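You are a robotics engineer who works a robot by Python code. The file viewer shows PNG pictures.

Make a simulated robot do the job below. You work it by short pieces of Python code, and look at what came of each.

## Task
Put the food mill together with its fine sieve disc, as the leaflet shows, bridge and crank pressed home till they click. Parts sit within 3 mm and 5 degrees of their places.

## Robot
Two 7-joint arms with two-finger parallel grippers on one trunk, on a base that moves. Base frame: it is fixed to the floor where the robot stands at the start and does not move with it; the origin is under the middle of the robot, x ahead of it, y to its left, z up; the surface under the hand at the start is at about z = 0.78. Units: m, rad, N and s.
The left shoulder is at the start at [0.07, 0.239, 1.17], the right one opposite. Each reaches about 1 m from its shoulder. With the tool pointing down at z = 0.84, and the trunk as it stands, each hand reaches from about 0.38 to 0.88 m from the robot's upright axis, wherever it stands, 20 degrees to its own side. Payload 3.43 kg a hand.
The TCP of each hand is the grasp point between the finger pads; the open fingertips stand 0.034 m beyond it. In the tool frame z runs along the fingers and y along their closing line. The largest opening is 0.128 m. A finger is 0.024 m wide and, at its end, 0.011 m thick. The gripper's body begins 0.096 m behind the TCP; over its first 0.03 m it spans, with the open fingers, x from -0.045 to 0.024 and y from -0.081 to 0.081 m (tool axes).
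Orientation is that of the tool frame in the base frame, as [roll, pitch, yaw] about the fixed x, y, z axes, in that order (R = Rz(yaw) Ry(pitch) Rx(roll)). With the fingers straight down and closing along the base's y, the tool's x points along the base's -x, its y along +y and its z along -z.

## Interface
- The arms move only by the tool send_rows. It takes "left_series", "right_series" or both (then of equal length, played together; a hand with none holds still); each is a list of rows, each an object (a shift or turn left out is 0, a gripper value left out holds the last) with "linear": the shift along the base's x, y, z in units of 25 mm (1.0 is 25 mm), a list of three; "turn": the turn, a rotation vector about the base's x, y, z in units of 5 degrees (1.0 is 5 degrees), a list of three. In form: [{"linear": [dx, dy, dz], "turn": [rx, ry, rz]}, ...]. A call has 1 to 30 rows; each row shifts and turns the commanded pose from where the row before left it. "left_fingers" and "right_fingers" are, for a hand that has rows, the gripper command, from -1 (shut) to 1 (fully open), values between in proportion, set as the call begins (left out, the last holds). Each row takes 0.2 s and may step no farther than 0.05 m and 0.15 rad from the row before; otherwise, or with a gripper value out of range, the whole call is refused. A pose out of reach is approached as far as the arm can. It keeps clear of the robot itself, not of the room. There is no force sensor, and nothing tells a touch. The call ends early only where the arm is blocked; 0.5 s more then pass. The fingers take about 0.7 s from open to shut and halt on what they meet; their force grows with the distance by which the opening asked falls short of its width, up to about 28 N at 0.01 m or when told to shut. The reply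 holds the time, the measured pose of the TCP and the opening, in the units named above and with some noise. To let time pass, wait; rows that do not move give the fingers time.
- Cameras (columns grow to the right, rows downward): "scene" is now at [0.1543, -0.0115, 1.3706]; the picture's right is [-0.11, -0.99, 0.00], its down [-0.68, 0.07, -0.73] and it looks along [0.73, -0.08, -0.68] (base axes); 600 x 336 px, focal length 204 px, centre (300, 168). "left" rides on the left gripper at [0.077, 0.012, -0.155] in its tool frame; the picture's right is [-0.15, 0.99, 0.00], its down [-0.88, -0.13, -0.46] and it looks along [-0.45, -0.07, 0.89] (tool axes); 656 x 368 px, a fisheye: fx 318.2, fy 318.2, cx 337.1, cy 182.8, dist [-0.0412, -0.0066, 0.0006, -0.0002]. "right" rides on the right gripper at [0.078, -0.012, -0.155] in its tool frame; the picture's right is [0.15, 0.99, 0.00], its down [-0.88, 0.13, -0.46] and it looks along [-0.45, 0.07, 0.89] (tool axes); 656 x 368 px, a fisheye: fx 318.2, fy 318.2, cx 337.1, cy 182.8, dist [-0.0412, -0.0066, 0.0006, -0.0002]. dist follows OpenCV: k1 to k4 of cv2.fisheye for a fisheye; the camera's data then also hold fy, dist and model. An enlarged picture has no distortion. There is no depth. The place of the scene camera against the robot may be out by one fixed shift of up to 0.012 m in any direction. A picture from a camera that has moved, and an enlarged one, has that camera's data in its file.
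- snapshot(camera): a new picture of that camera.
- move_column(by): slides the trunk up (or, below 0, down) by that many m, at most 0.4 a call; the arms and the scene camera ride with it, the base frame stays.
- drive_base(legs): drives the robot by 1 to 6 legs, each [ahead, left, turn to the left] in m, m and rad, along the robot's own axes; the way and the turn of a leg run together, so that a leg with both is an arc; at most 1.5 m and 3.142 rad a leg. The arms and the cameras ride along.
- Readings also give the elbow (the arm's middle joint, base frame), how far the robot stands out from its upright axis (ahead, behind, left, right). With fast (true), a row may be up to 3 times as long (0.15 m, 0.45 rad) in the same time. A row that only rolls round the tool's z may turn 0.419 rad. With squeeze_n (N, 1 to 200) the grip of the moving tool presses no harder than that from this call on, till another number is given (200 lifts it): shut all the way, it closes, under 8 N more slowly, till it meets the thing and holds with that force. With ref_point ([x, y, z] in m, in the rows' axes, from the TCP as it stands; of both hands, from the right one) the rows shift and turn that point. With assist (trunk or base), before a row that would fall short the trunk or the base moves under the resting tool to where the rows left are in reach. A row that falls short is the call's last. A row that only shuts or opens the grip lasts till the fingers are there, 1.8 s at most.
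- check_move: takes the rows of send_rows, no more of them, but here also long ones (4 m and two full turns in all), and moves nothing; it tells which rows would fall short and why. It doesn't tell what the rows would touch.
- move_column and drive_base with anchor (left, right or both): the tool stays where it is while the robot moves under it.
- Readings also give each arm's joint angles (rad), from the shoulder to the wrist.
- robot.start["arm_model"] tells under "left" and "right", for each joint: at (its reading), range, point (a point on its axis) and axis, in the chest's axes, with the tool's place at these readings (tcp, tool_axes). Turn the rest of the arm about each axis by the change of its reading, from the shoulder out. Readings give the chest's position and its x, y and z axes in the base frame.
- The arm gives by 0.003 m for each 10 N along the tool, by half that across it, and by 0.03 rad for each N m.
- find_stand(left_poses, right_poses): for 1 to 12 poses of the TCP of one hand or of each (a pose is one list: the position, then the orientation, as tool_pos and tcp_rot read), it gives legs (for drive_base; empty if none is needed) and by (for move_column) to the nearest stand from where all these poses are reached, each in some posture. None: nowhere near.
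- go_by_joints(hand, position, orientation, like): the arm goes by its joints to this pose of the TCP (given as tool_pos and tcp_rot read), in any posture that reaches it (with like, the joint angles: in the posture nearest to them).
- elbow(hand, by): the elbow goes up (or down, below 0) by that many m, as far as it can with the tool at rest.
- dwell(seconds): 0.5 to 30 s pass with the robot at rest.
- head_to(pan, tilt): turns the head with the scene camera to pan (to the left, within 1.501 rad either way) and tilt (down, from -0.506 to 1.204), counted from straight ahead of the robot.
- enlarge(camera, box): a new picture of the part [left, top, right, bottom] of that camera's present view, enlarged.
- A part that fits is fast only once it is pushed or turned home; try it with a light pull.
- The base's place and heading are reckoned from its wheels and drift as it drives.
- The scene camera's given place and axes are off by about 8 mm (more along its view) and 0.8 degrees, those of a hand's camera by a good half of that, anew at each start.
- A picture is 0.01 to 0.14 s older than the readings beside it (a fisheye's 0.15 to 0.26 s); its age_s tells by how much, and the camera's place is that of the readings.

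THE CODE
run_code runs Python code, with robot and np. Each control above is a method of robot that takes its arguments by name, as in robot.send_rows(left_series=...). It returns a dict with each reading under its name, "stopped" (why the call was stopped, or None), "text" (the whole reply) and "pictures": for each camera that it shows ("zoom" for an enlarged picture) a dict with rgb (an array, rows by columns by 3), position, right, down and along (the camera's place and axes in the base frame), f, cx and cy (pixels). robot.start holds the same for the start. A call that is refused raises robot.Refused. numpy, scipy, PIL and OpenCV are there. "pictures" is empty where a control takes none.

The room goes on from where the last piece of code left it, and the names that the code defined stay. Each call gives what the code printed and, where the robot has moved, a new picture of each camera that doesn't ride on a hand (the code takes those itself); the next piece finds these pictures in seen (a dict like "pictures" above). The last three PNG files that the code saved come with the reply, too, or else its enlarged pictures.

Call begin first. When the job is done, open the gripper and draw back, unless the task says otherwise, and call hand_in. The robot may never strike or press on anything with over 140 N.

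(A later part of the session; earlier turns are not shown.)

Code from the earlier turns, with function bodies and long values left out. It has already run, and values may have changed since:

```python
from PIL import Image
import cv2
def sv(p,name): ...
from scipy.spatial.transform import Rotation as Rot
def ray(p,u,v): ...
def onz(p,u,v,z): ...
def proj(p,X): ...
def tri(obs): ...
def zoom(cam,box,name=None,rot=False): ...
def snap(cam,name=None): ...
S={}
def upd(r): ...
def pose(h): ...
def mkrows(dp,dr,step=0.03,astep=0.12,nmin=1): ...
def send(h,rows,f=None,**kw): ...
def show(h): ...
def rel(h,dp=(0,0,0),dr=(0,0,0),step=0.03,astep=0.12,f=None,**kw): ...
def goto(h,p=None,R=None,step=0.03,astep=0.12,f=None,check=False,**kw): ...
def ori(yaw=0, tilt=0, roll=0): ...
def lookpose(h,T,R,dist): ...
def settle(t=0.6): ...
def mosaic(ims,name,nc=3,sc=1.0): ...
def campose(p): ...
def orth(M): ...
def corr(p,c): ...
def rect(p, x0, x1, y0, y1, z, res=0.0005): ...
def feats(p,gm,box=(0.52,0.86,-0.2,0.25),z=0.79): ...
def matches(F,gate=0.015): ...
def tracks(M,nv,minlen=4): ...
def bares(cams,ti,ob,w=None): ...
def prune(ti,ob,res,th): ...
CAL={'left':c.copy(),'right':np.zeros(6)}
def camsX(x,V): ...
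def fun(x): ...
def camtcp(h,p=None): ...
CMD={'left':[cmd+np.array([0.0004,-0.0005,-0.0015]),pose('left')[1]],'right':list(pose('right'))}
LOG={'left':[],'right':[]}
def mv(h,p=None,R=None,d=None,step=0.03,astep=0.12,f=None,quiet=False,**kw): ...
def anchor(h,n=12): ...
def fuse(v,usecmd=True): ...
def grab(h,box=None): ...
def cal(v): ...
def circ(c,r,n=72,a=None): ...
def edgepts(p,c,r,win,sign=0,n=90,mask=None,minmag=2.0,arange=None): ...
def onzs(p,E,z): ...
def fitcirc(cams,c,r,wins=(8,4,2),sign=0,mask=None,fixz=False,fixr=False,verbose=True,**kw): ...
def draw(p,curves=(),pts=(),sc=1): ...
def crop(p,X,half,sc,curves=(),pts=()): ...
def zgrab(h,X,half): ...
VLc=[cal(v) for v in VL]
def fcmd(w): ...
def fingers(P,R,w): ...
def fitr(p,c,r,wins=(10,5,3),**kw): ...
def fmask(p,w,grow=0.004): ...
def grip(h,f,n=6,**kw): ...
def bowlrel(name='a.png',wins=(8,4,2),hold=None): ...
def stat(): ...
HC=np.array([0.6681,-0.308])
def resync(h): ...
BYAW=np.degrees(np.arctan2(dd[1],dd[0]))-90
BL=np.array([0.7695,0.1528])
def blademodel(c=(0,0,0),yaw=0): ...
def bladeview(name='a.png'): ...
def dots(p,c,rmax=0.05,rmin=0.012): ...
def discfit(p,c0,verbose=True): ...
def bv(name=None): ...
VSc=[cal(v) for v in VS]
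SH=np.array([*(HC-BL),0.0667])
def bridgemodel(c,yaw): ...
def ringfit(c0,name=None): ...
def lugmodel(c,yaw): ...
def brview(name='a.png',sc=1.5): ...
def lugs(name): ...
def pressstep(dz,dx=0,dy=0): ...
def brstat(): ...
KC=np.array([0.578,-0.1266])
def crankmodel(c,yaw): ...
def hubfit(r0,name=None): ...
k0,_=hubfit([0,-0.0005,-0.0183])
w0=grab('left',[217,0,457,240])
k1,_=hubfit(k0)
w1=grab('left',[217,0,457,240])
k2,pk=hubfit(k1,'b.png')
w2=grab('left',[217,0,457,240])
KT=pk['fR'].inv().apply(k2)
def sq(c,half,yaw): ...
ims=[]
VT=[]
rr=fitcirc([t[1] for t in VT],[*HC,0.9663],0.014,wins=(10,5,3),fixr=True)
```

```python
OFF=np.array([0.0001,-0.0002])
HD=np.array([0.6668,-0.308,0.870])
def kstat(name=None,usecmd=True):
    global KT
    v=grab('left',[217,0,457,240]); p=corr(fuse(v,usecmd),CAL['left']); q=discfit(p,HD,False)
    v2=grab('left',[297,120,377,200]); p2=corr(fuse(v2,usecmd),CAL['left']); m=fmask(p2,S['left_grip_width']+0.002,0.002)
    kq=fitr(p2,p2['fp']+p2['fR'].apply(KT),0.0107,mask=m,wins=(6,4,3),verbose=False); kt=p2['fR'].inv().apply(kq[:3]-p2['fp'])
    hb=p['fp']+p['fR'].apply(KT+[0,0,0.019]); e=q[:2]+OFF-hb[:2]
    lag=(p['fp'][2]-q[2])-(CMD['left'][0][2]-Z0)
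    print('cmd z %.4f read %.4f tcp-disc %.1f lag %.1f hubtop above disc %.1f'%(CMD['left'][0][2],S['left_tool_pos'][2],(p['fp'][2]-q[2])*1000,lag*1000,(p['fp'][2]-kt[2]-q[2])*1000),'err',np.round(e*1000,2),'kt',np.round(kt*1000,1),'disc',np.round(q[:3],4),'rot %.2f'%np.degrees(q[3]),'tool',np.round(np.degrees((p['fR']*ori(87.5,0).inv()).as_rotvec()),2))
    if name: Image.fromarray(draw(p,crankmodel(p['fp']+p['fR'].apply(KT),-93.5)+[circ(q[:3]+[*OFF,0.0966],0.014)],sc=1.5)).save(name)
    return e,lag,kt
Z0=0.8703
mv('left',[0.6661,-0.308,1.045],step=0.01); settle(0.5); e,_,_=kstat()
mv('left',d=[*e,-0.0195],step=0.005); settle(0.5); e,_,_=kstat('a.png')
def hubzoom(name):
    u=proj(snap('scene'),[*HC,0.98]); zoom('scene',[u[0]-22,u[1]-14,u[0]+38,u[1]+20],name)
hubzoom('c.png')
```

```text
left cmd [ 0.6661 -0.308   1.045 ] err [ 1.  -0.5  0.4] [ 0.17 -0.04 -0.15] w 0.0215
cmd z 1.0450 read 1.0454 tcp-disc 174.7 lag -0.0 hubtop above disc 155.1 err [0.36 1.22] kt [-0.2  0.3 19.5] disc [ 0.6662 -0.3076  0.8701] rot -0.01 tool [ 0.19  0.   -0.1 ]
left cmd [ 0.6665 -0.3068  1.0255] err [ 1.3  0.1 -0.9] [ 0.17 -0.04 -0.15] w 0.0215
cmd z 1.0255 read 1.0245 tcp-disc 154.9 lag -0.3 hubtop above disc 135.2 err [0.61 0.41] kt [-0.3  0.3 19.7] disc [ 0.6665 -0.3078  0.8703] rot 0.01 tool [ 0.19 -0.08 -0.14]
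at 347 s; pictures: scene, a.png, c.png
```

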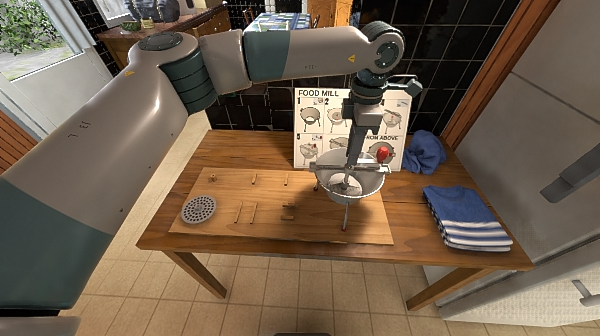

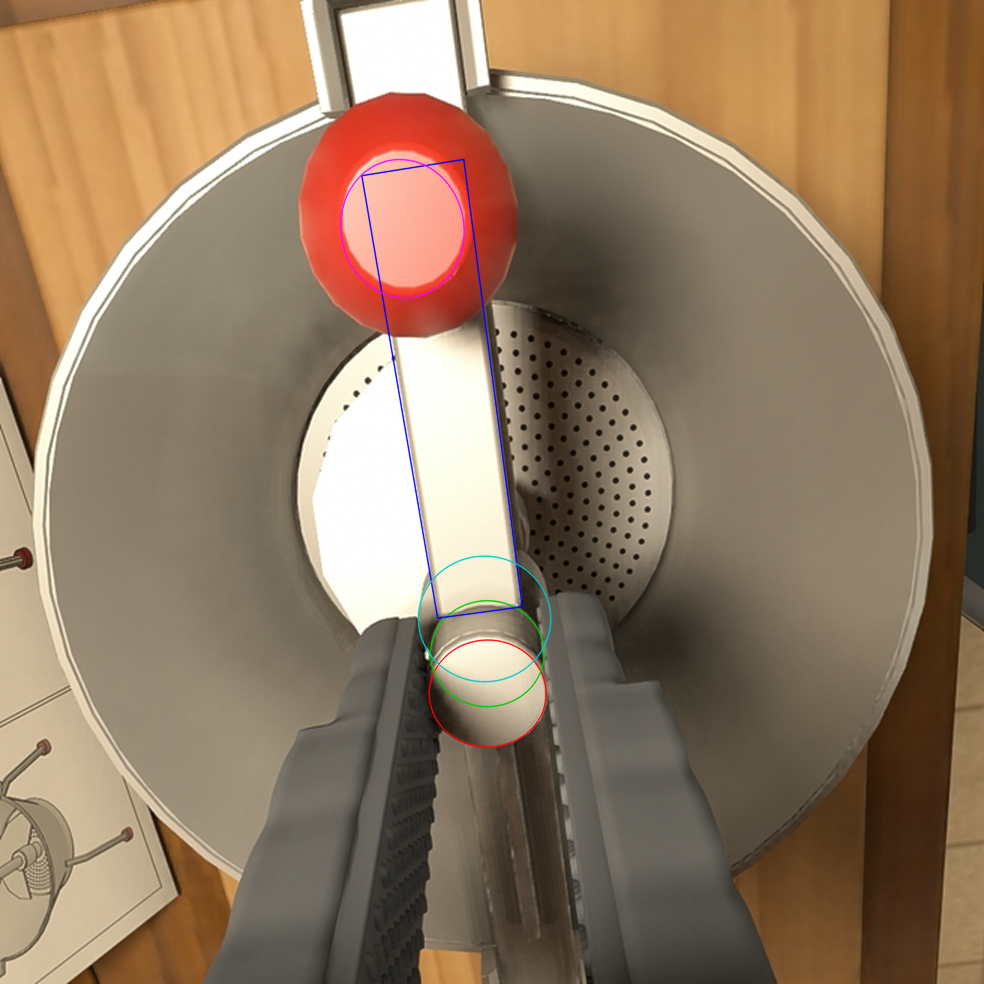

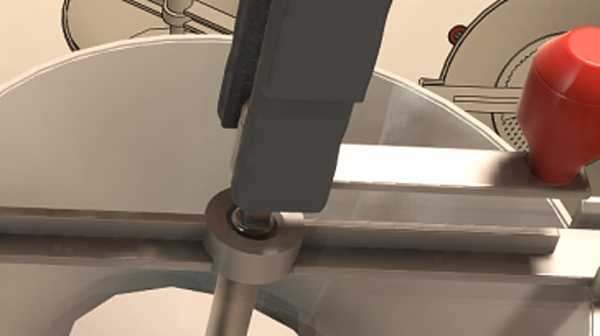

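```python
KT=np.array([0.0005,0.0004,0.018])
pressstep(-0.0015,0.0005,0.0006); e,lag,kt=kstat()
for i in range(8):
    g=0.5 if i<2 else 0
    r=pressstep(-0.002,*(g*e)); e,lag,kt=kstat('a.png')
    if lag>0.0015 or r['stopped']: break
hubzoom('c.png')
```

```text
cmd z 1.0240 read 1.0237 tcp-disc 153.4 lag -0.3 hubtop above disc 133.8 err [ 0.55 -0.32] kt [-0.3  0.3 19.7] disc [ 0.6669 -0.3076  0.87  ] rot -0.00 tool [ 0.17 -0.06 -0.12]
cmd z 1.0220 read 1.0227 tcp-disc 151.6 lag -0.1 hubtop above disc 131.7 err [-0.87 -0.13] kt [-0.4  0.3 19.9] disc [ 0.6667 -0.3075  0.8703] rot -0.00 tool [ 0.17 -0.03 -0.12]
cmd z 1.0200 read 1.0188 tcp-disc 150.1 lag 0.4 hubtop above disc 130.3 err [-0.3  -0.96] kt [-0.3  0.3 19.8] disc [ 0.6662 -0.3079  0.8694] rot 0.01 tool [ 0.18 -0.02 -0.1 ]
cmd z 1.0180 read 1.0182 tcp-disc 147.7 lag 0.0 hubtop above disc 128.1 err [-0.44 -0.87] kt [-0.2  0.3 19.6] disc [ 0.6671 -0.3075  0.8705] rot -0.01 tool [ 0.17 -0.04 -0.13]
cmd z 1.0160 read 1.0161 tcp-disc 146.6 lag 0.9 hubtop above disc 126.9 err [-0.79 -0.76] kt [-0.3  0.3 19.7] disc [ 0.6655 -0.3078  0.8695] rot 0.02 tool [ 0.19  0.02 -0.1 ]
cmd z 1.0140 read 1.0140 tcp-disc 144.0 lag 0.3 hubtop above disc 124.2 err [-0.02 -0.67] kt [-0.3  0.3 19.8] disc [ 0.6668 -0.3074  0.8698] rot -0.05 tool [ 0.18  0.01 -0.16]
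cmd z 1.0120 read 1.0124 tcp-disc 142.9 lag 1.2 hubtop above disc 123.3 err [-0.05 -0.64] kt [-0.2  0.3 19.5] disc [ 0.667  -0.3075  0.8694] rot 0.05 tool [ 0.17 -0.09 -0.08]
cmd z 1.0100 read 1.0105 tcp-disc 140.6 lag 0.9 hubtop above disc 121.0 err [-0.27 -0.48] kt [-0.3  0.3 19.7] disc [ 0.6658 -0.3076  0.8696] rot 0.03 tool [ 0.21 -0.02 -0.08]
cmd z 1.0080 read 1.0077 tcp-disc 138.1 lag 0.4 hubtop above disc 118.4 err [ 0.42 -0.43] kt [-0.3  0.3 19.7] disc [ 0.6667 -0.3076  0.8697] rot -0.01 tool [ 0.21 -0.02 -0.14]
at 357 s; pictures: scene, a.png, c.png
```

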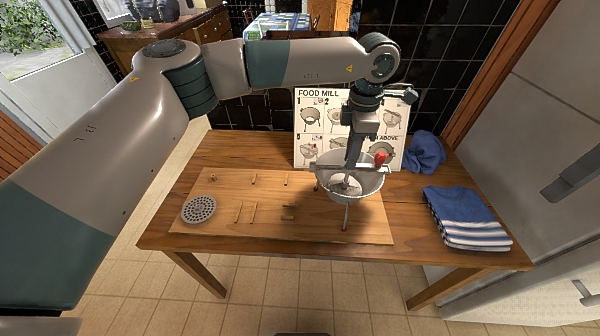

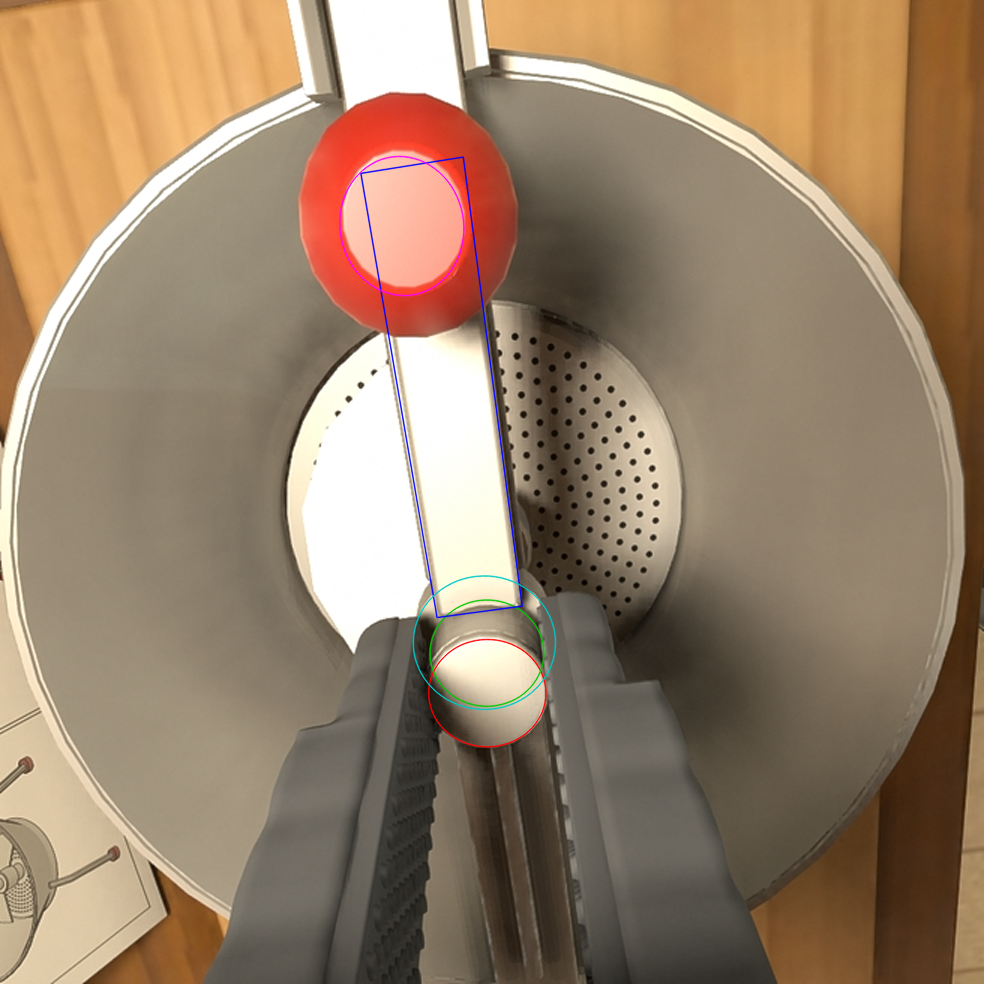

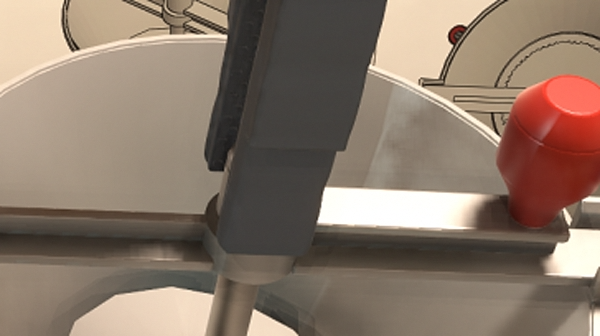

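```python
for i in range(9):
    r=pressstep(-0.0015); e,lag,kt=kstat('a.png',False)
    if lag>0.0058 or r['stopped']: break
hubzoom('c.png')
```

```text
cmd z 1.0065 read 1.0064 tcp-disc 136.8 lag 0.6 hubtop above disc 116.9 err [ 0.18 -0.51] kt [-0.4  0.3 19.9] disc [ 0.666  -0.3075  0.8691] rot -0.03 tool [ 0.14 -0.02 -0.15]
cmd z 1.0050 read 1.0046 tcp-disc 135.4 lag 0.7 hubtop above disc 115.3 err [-0.09 -0.38] kt [-0.4  0.3 20.1] disc [ 0.6657 -0.3075  0.8701] rot 0.03 tool [ 0.17 -0.04 -0.12]
cmd z 1.0035 read 1.0043 tcp-disc 134.2 lag 1.0 hubtop above disc 114.5 err [ 0.71 -0.27] kt [-0.3  0.3 19.7] disc [ 0.6661 -0.3079  0.8701] rot -0.00 tool [ 0.1  -0.05 -0.07]
cmd z 1.0020 read 1.0048 tcp-disc 135.0 lag 3.3 hubtop above disc 115.2 err [ 0.3 -0.2] kt [-0.3  0.3 19.8] disc [ 0.6672 -0.3079  0.8701] rot -0.04 tool [ 0.17 -0.1  -0.16]
cmd z 1.0005 read 1.0048 tcp-disc 135.2 lag 5.0 hubtop above disc 115.3 err [ 0.11 -0.34] kt [-0.4  0.3 19.9] disc [ 0.6671 -0.308   0.87  ] rot -0.03 tool [ 0.1  -0.07 -0.17]
cmd z 0.9990 read 1.0047 tcp-disc 135.2 lag 6.5 hubtop above disc 115.2 err [ 0.06 -0.33] kt [-0.4  0.3 20. ] disc [ 0.6671 -0.308   0.8699] rot -0.03 tool [ 0.1  -0.07 -0.17]
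at 362 s; pictures: scene, a.png, c.png
```

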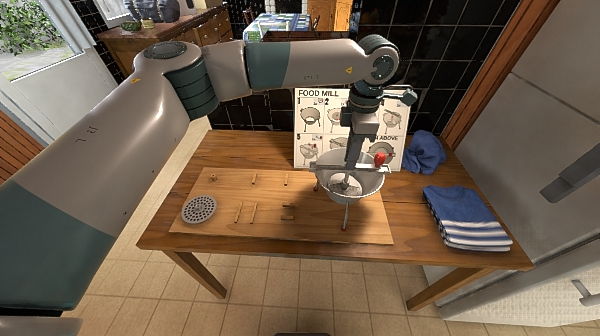

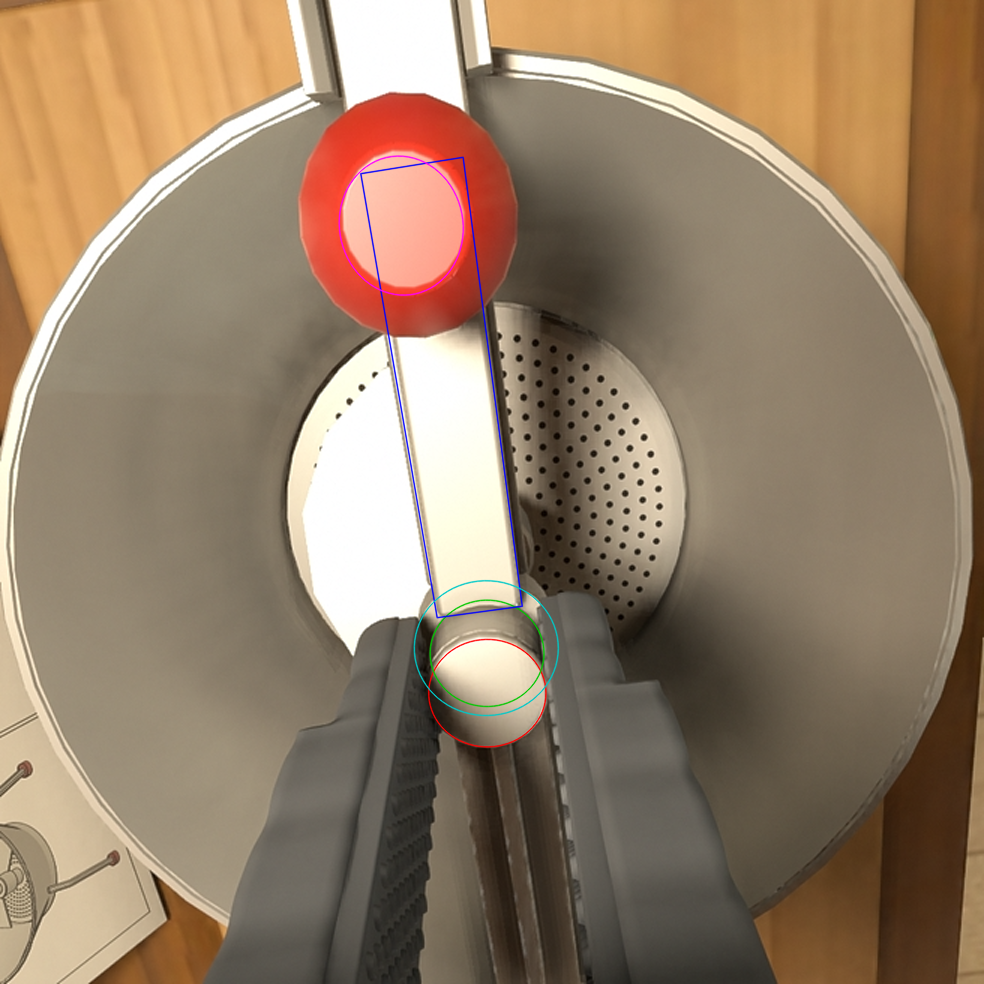

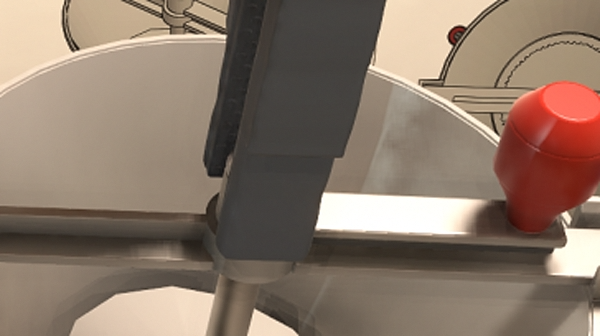

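```python
pressstep(0.006); kstat(None,False)
for i in range(3):
    pressstep(0.0014); e,lag,kt=kstat(None,False)
hubzoom('c.png')
```

```text
cmd z 1.0050 read 1.0050 tcp-disc 135.5 lag 0.8 hubtop above disc 115.5 err [-0.08 -0.67] kt [-0.4  0.3 20. ] disc [ 0.6668 -0.3078  0.8698] rot 0.09 tool [ 0.05 -0.02 -0.05]
cmd z 1.0064 read 1.0075 tcp-disc 137.5 lag 1.4 hubtop above disc 117.8 err [ 0.16 -0.48] kt [-0.3  0.3 19.7] disc [ 0.6668 -0.3076  0.8697] rot 0.03 tool [ 0.23 -0.06 -0.1 ]
cmd z 1.0078 read 1.0087 tcp-disc 139.0 lag 1.5 hubtop above disc 119.1 err [-0.3  -0.44] kt [-0.4  0.3 19.8] disc [ 0.6663 -0.308   0.87  ] rot 0.05 tool [ 0.19  0.05 -0.07]
cmd z 1.0092 read 1.0087 tcp-disc 139.0 lag 0.1 hubtop above disc 119.1 err [-0.29 -0.45] kt [-0.4  0.3 19.9] disc [ 0.6663 -0.308   0.87  ] rot 0.05 tool [ 0.19  0.04 -0.07]
at 367 s; pictures: scene, c.png
```

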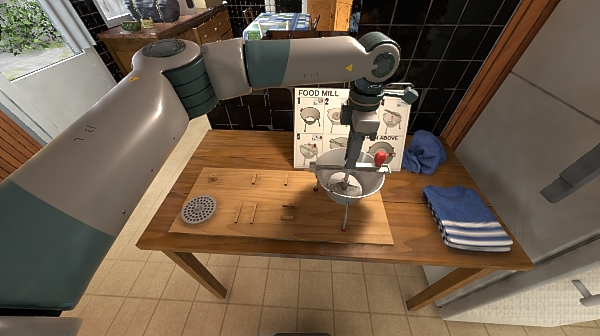

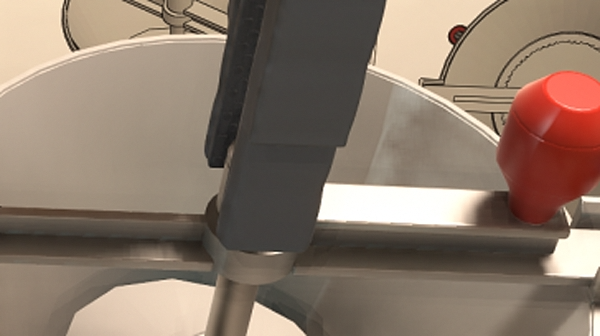

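```python
def bz():
    u=proj(snap('scene'),[*HC,0.89]); return zoom('scene',[u[0]-25,u[1]-14,u[0]+25,u[1]+14])
z_up=bz(); l_up=grab('left',[257,60,377,180])
pressstep(-0.0045); kstat(None,False)
z_dn=bz(); l_dn=grab('left',[257,60,377,180])
mosaic([z_up['rgb'],z_dn['rgb']],'a.png',2,1.5); mosaic([l_up['rgb'],l_dn['rgb']],'b.png',2)
print(z_up['position'],z_dn['position'],z_up['cy'],z_dn['cy'])
```

```text
cmd z 1.0047 read 1.0054 tcp-disc 135.2 lag 0.8 hubtop above disc 115.6 err [ 0.32 -0.28] kt [-0.2  0.3 19.6] disc [ 0.667  -0.3077  0.8704] rot 0.05 tool [ 0.26 -0.03 -0.06]
[ 0.2499 -0.179   1.3731] [ 0.2498 -0.179   1.3731] 36.0 36.0
at 368 s; pictures: scene, a.png, b.png
```

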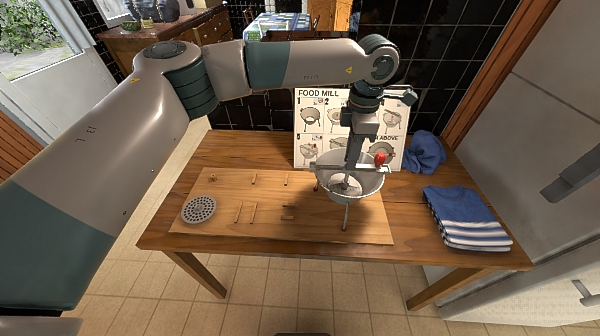

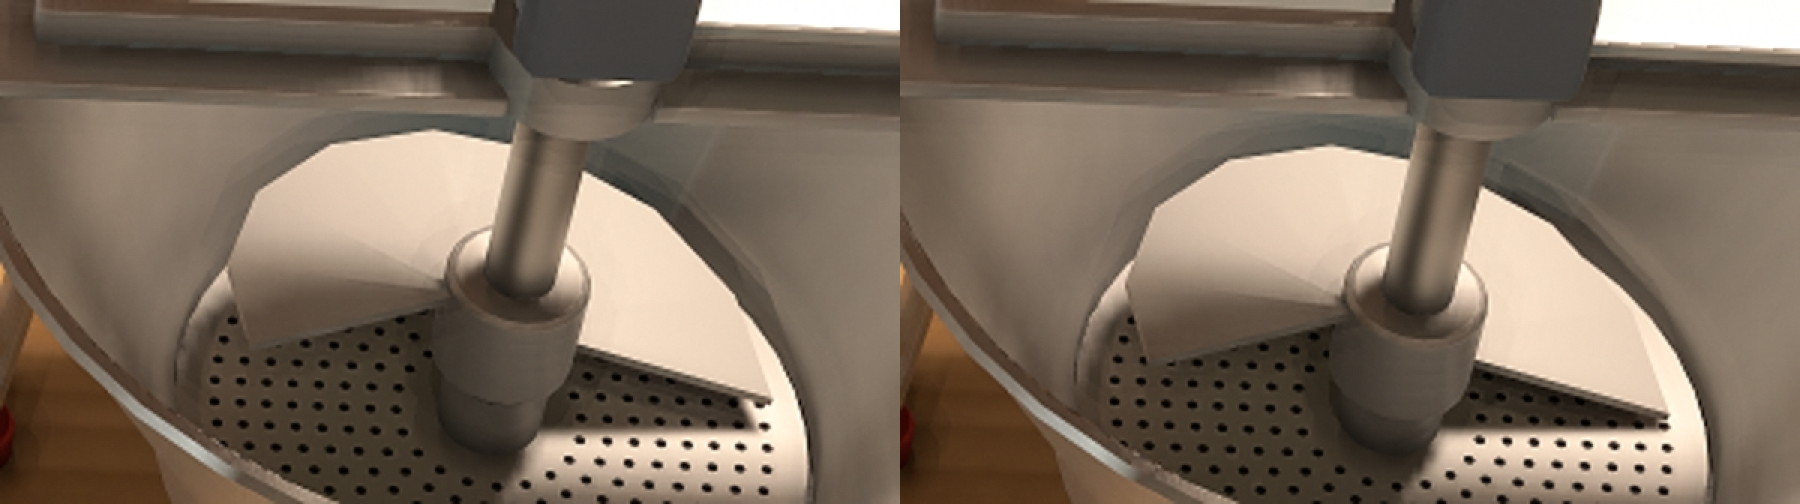

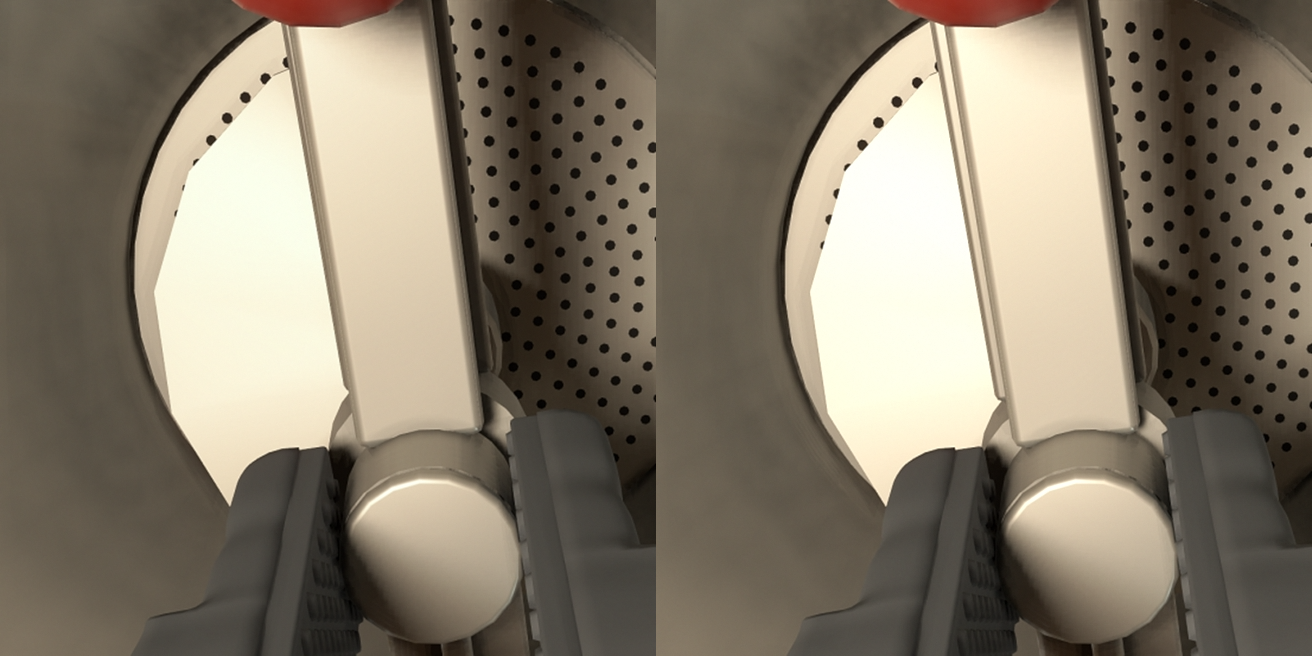

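```python
pressstep(-0.002); kstat(None,False)
pressstep(0.002)
grip('left',fcmd(0.03),4); grip('left',fcmd(0.05),3)
LOG['left']=[]
mv('left',d=[0,0,0.03],step=0.008)
mv('left',d=[0,0,0.07],step=0.02); grip('left',1,3)
VF=[]
T=np.array([*HC,0.95])
for yaw,tilt,d in [(90,-25,0.36),(20,-22,0.36),(0,12,0.36)]:
    R=ori(yaw,tilt); P=lookpose('left',T,R,d)
    mv('left',P,R); settle()
    VF.append(grab('left',[207,50,467,310]))
VFc=[cal(v) for v in VF]
ims=[]
for p in VFc:
    q=discfit(p,HD); d=q[:3]-[*HC,0.870]
    ims.append(draw(p,blademodel(SH+d)[:1]+bridgemodel(q[:3]+[0,0,0.0964],BYAW)[2:]+crankmodel(q[:3]+[0,0,0.1172],-90+BYAW)))
mosaic(ims,'a.png',3)
```

```text
cmd z 1.0027 read 1.0054 tcp-disc 135.2 lag 2.8 hubtop above disc 115.3 err [ 0.3  -0.27] kt [-0.4  0.3 19.9] disc [ 0.667  -0.3076  0.8704] rot 0.06 tool [ 0.25 -0.02 -0.06]
width 0.0298
width 0.0503
left cmd [ 0.6668 -0.3064  1.0347] err [ 1.4 -0.3  0.4] [ 0.35  0.08 -0.09] w 0.0503
left cmd [ 0.6668 -0.3064  1.1047] err [ 0.4 -0.3  2. ] [ 0.35  0.08 -0.09] w 0.0503
width 0.1278
left cmd [ 0.6552 -0.3126  1.136 ] err [-0.3 -0.7  0.7] [ 0.13 -0.19 -0.04] w 0.1278
left cmd [ 0.6502 -0.3008  1.1355] err [-0.4  0.3  2.8] [-0.09 -0.15 -0.14] w 0.1278
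left cmd [ 0.5525 -0.2951  1.0958] err [-0.9 -2.2  0.2] [ 0.09 -0.15 -0.24] w 0.1278
dots 136 / 137 rms px 0.12 c [ 0.6668 -0.3077  0.8685] rot 0.12 rel [  11.53    5.57 -268.13]
dots 147 / 160 rms px 0.14 c [ 0.6679 -0.3073  0.8688] rot 0.1 rel [  18.02   -6.27 -267.85]
dots 185 / 187 rms px 0.14 c [ 0.6675 -0.3075  0.8682] rot -0.02 rel [ 115.37  -10.93 -227.36]
at 384 s; pictures: scene, a.png
```

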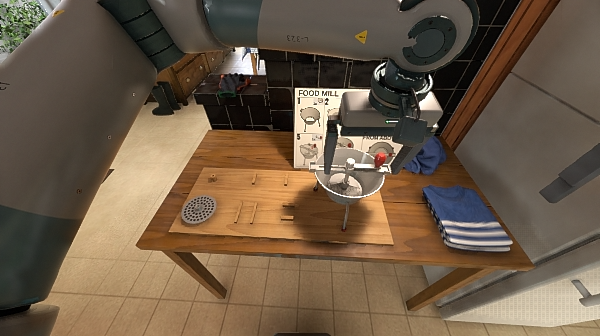

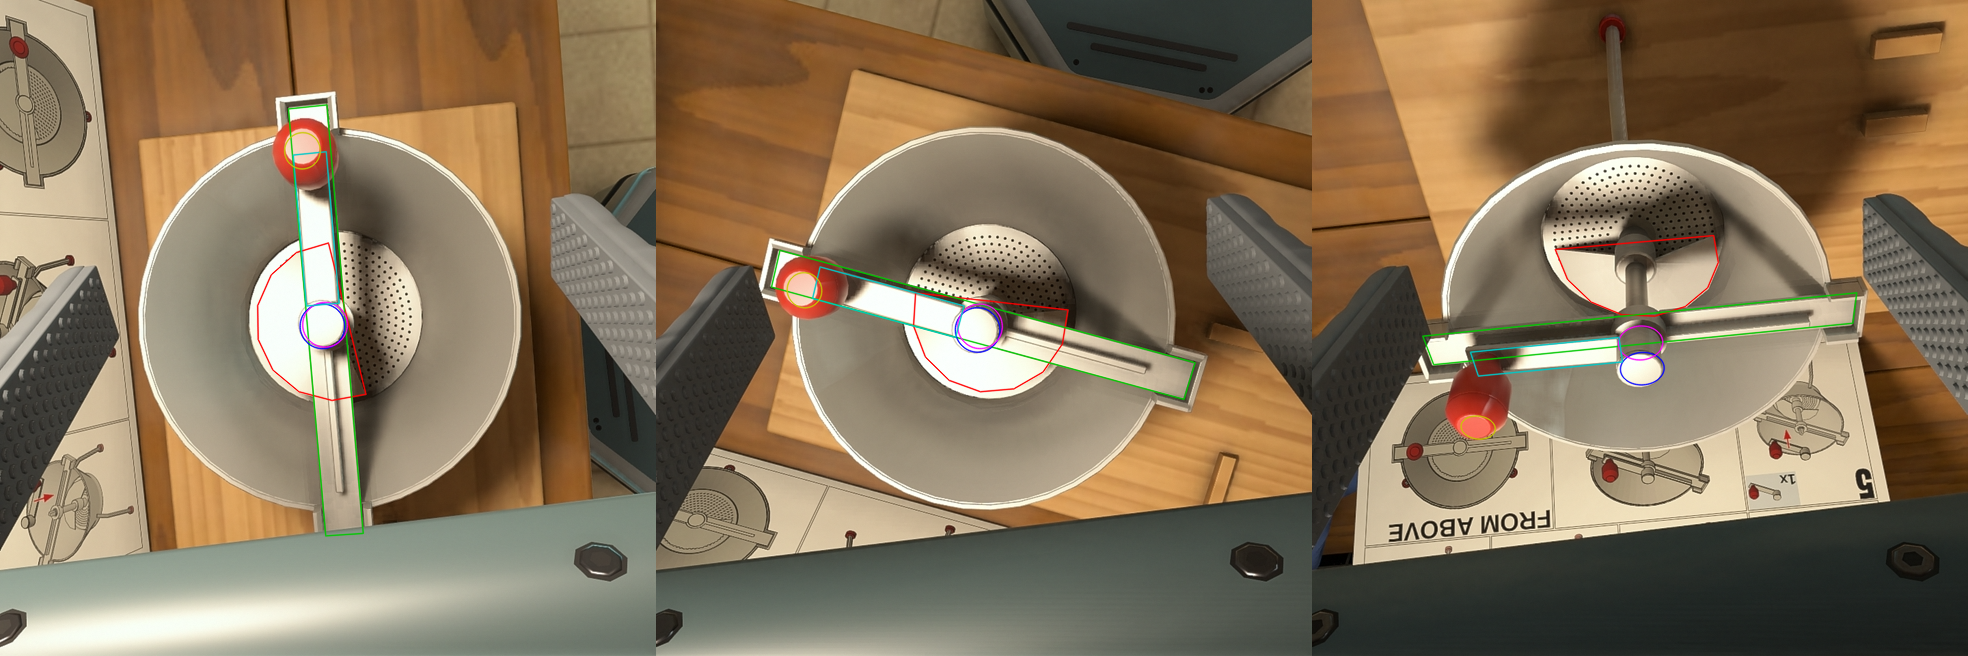

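```python
mv('left',[0.56,-0.25,1.15],ori(0,0))
mv('left',[0.56,0.08,1.15])
settle(2.0)
u=proj(snap('scene'),[*HC,0.92]); zoom('scene',[u[0]-75,u[1]-45,u[0]+75,u[1]+58],'a.png')
u=proj(snap('scene'),[*HC,0.95]); zoom('scene',[u[0]-48,u[1]-27,u[0]+48,u[1]+27],'b.png');
```

```text
left cmd [ 0.56 -0.25  1.15] err [-0.1  0.3 -0.6] [ 0.09 -0.23 -0.26] w 0.1278
left cmd [0.56 0.08 1.15] err [-0.3 -0.9 -0.1] [ 0.09 -0.23 -0.26] w 0.1278
at 390 s; pictures: scene, a.png, b.png
```

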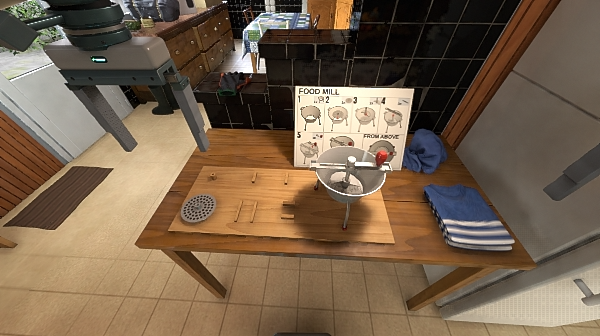

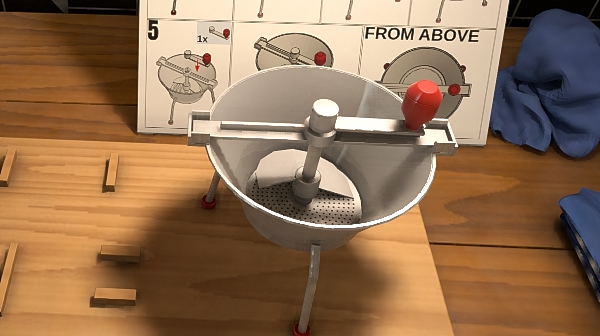

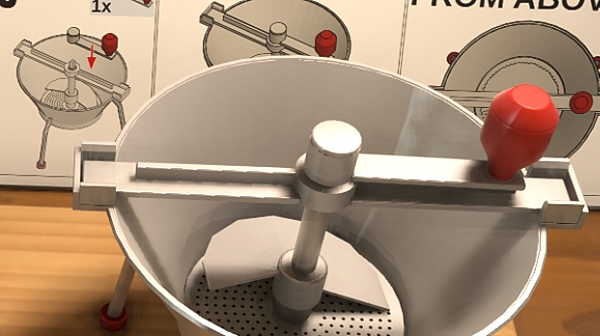

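Request:
hand_in()

```text
Handed in.
```

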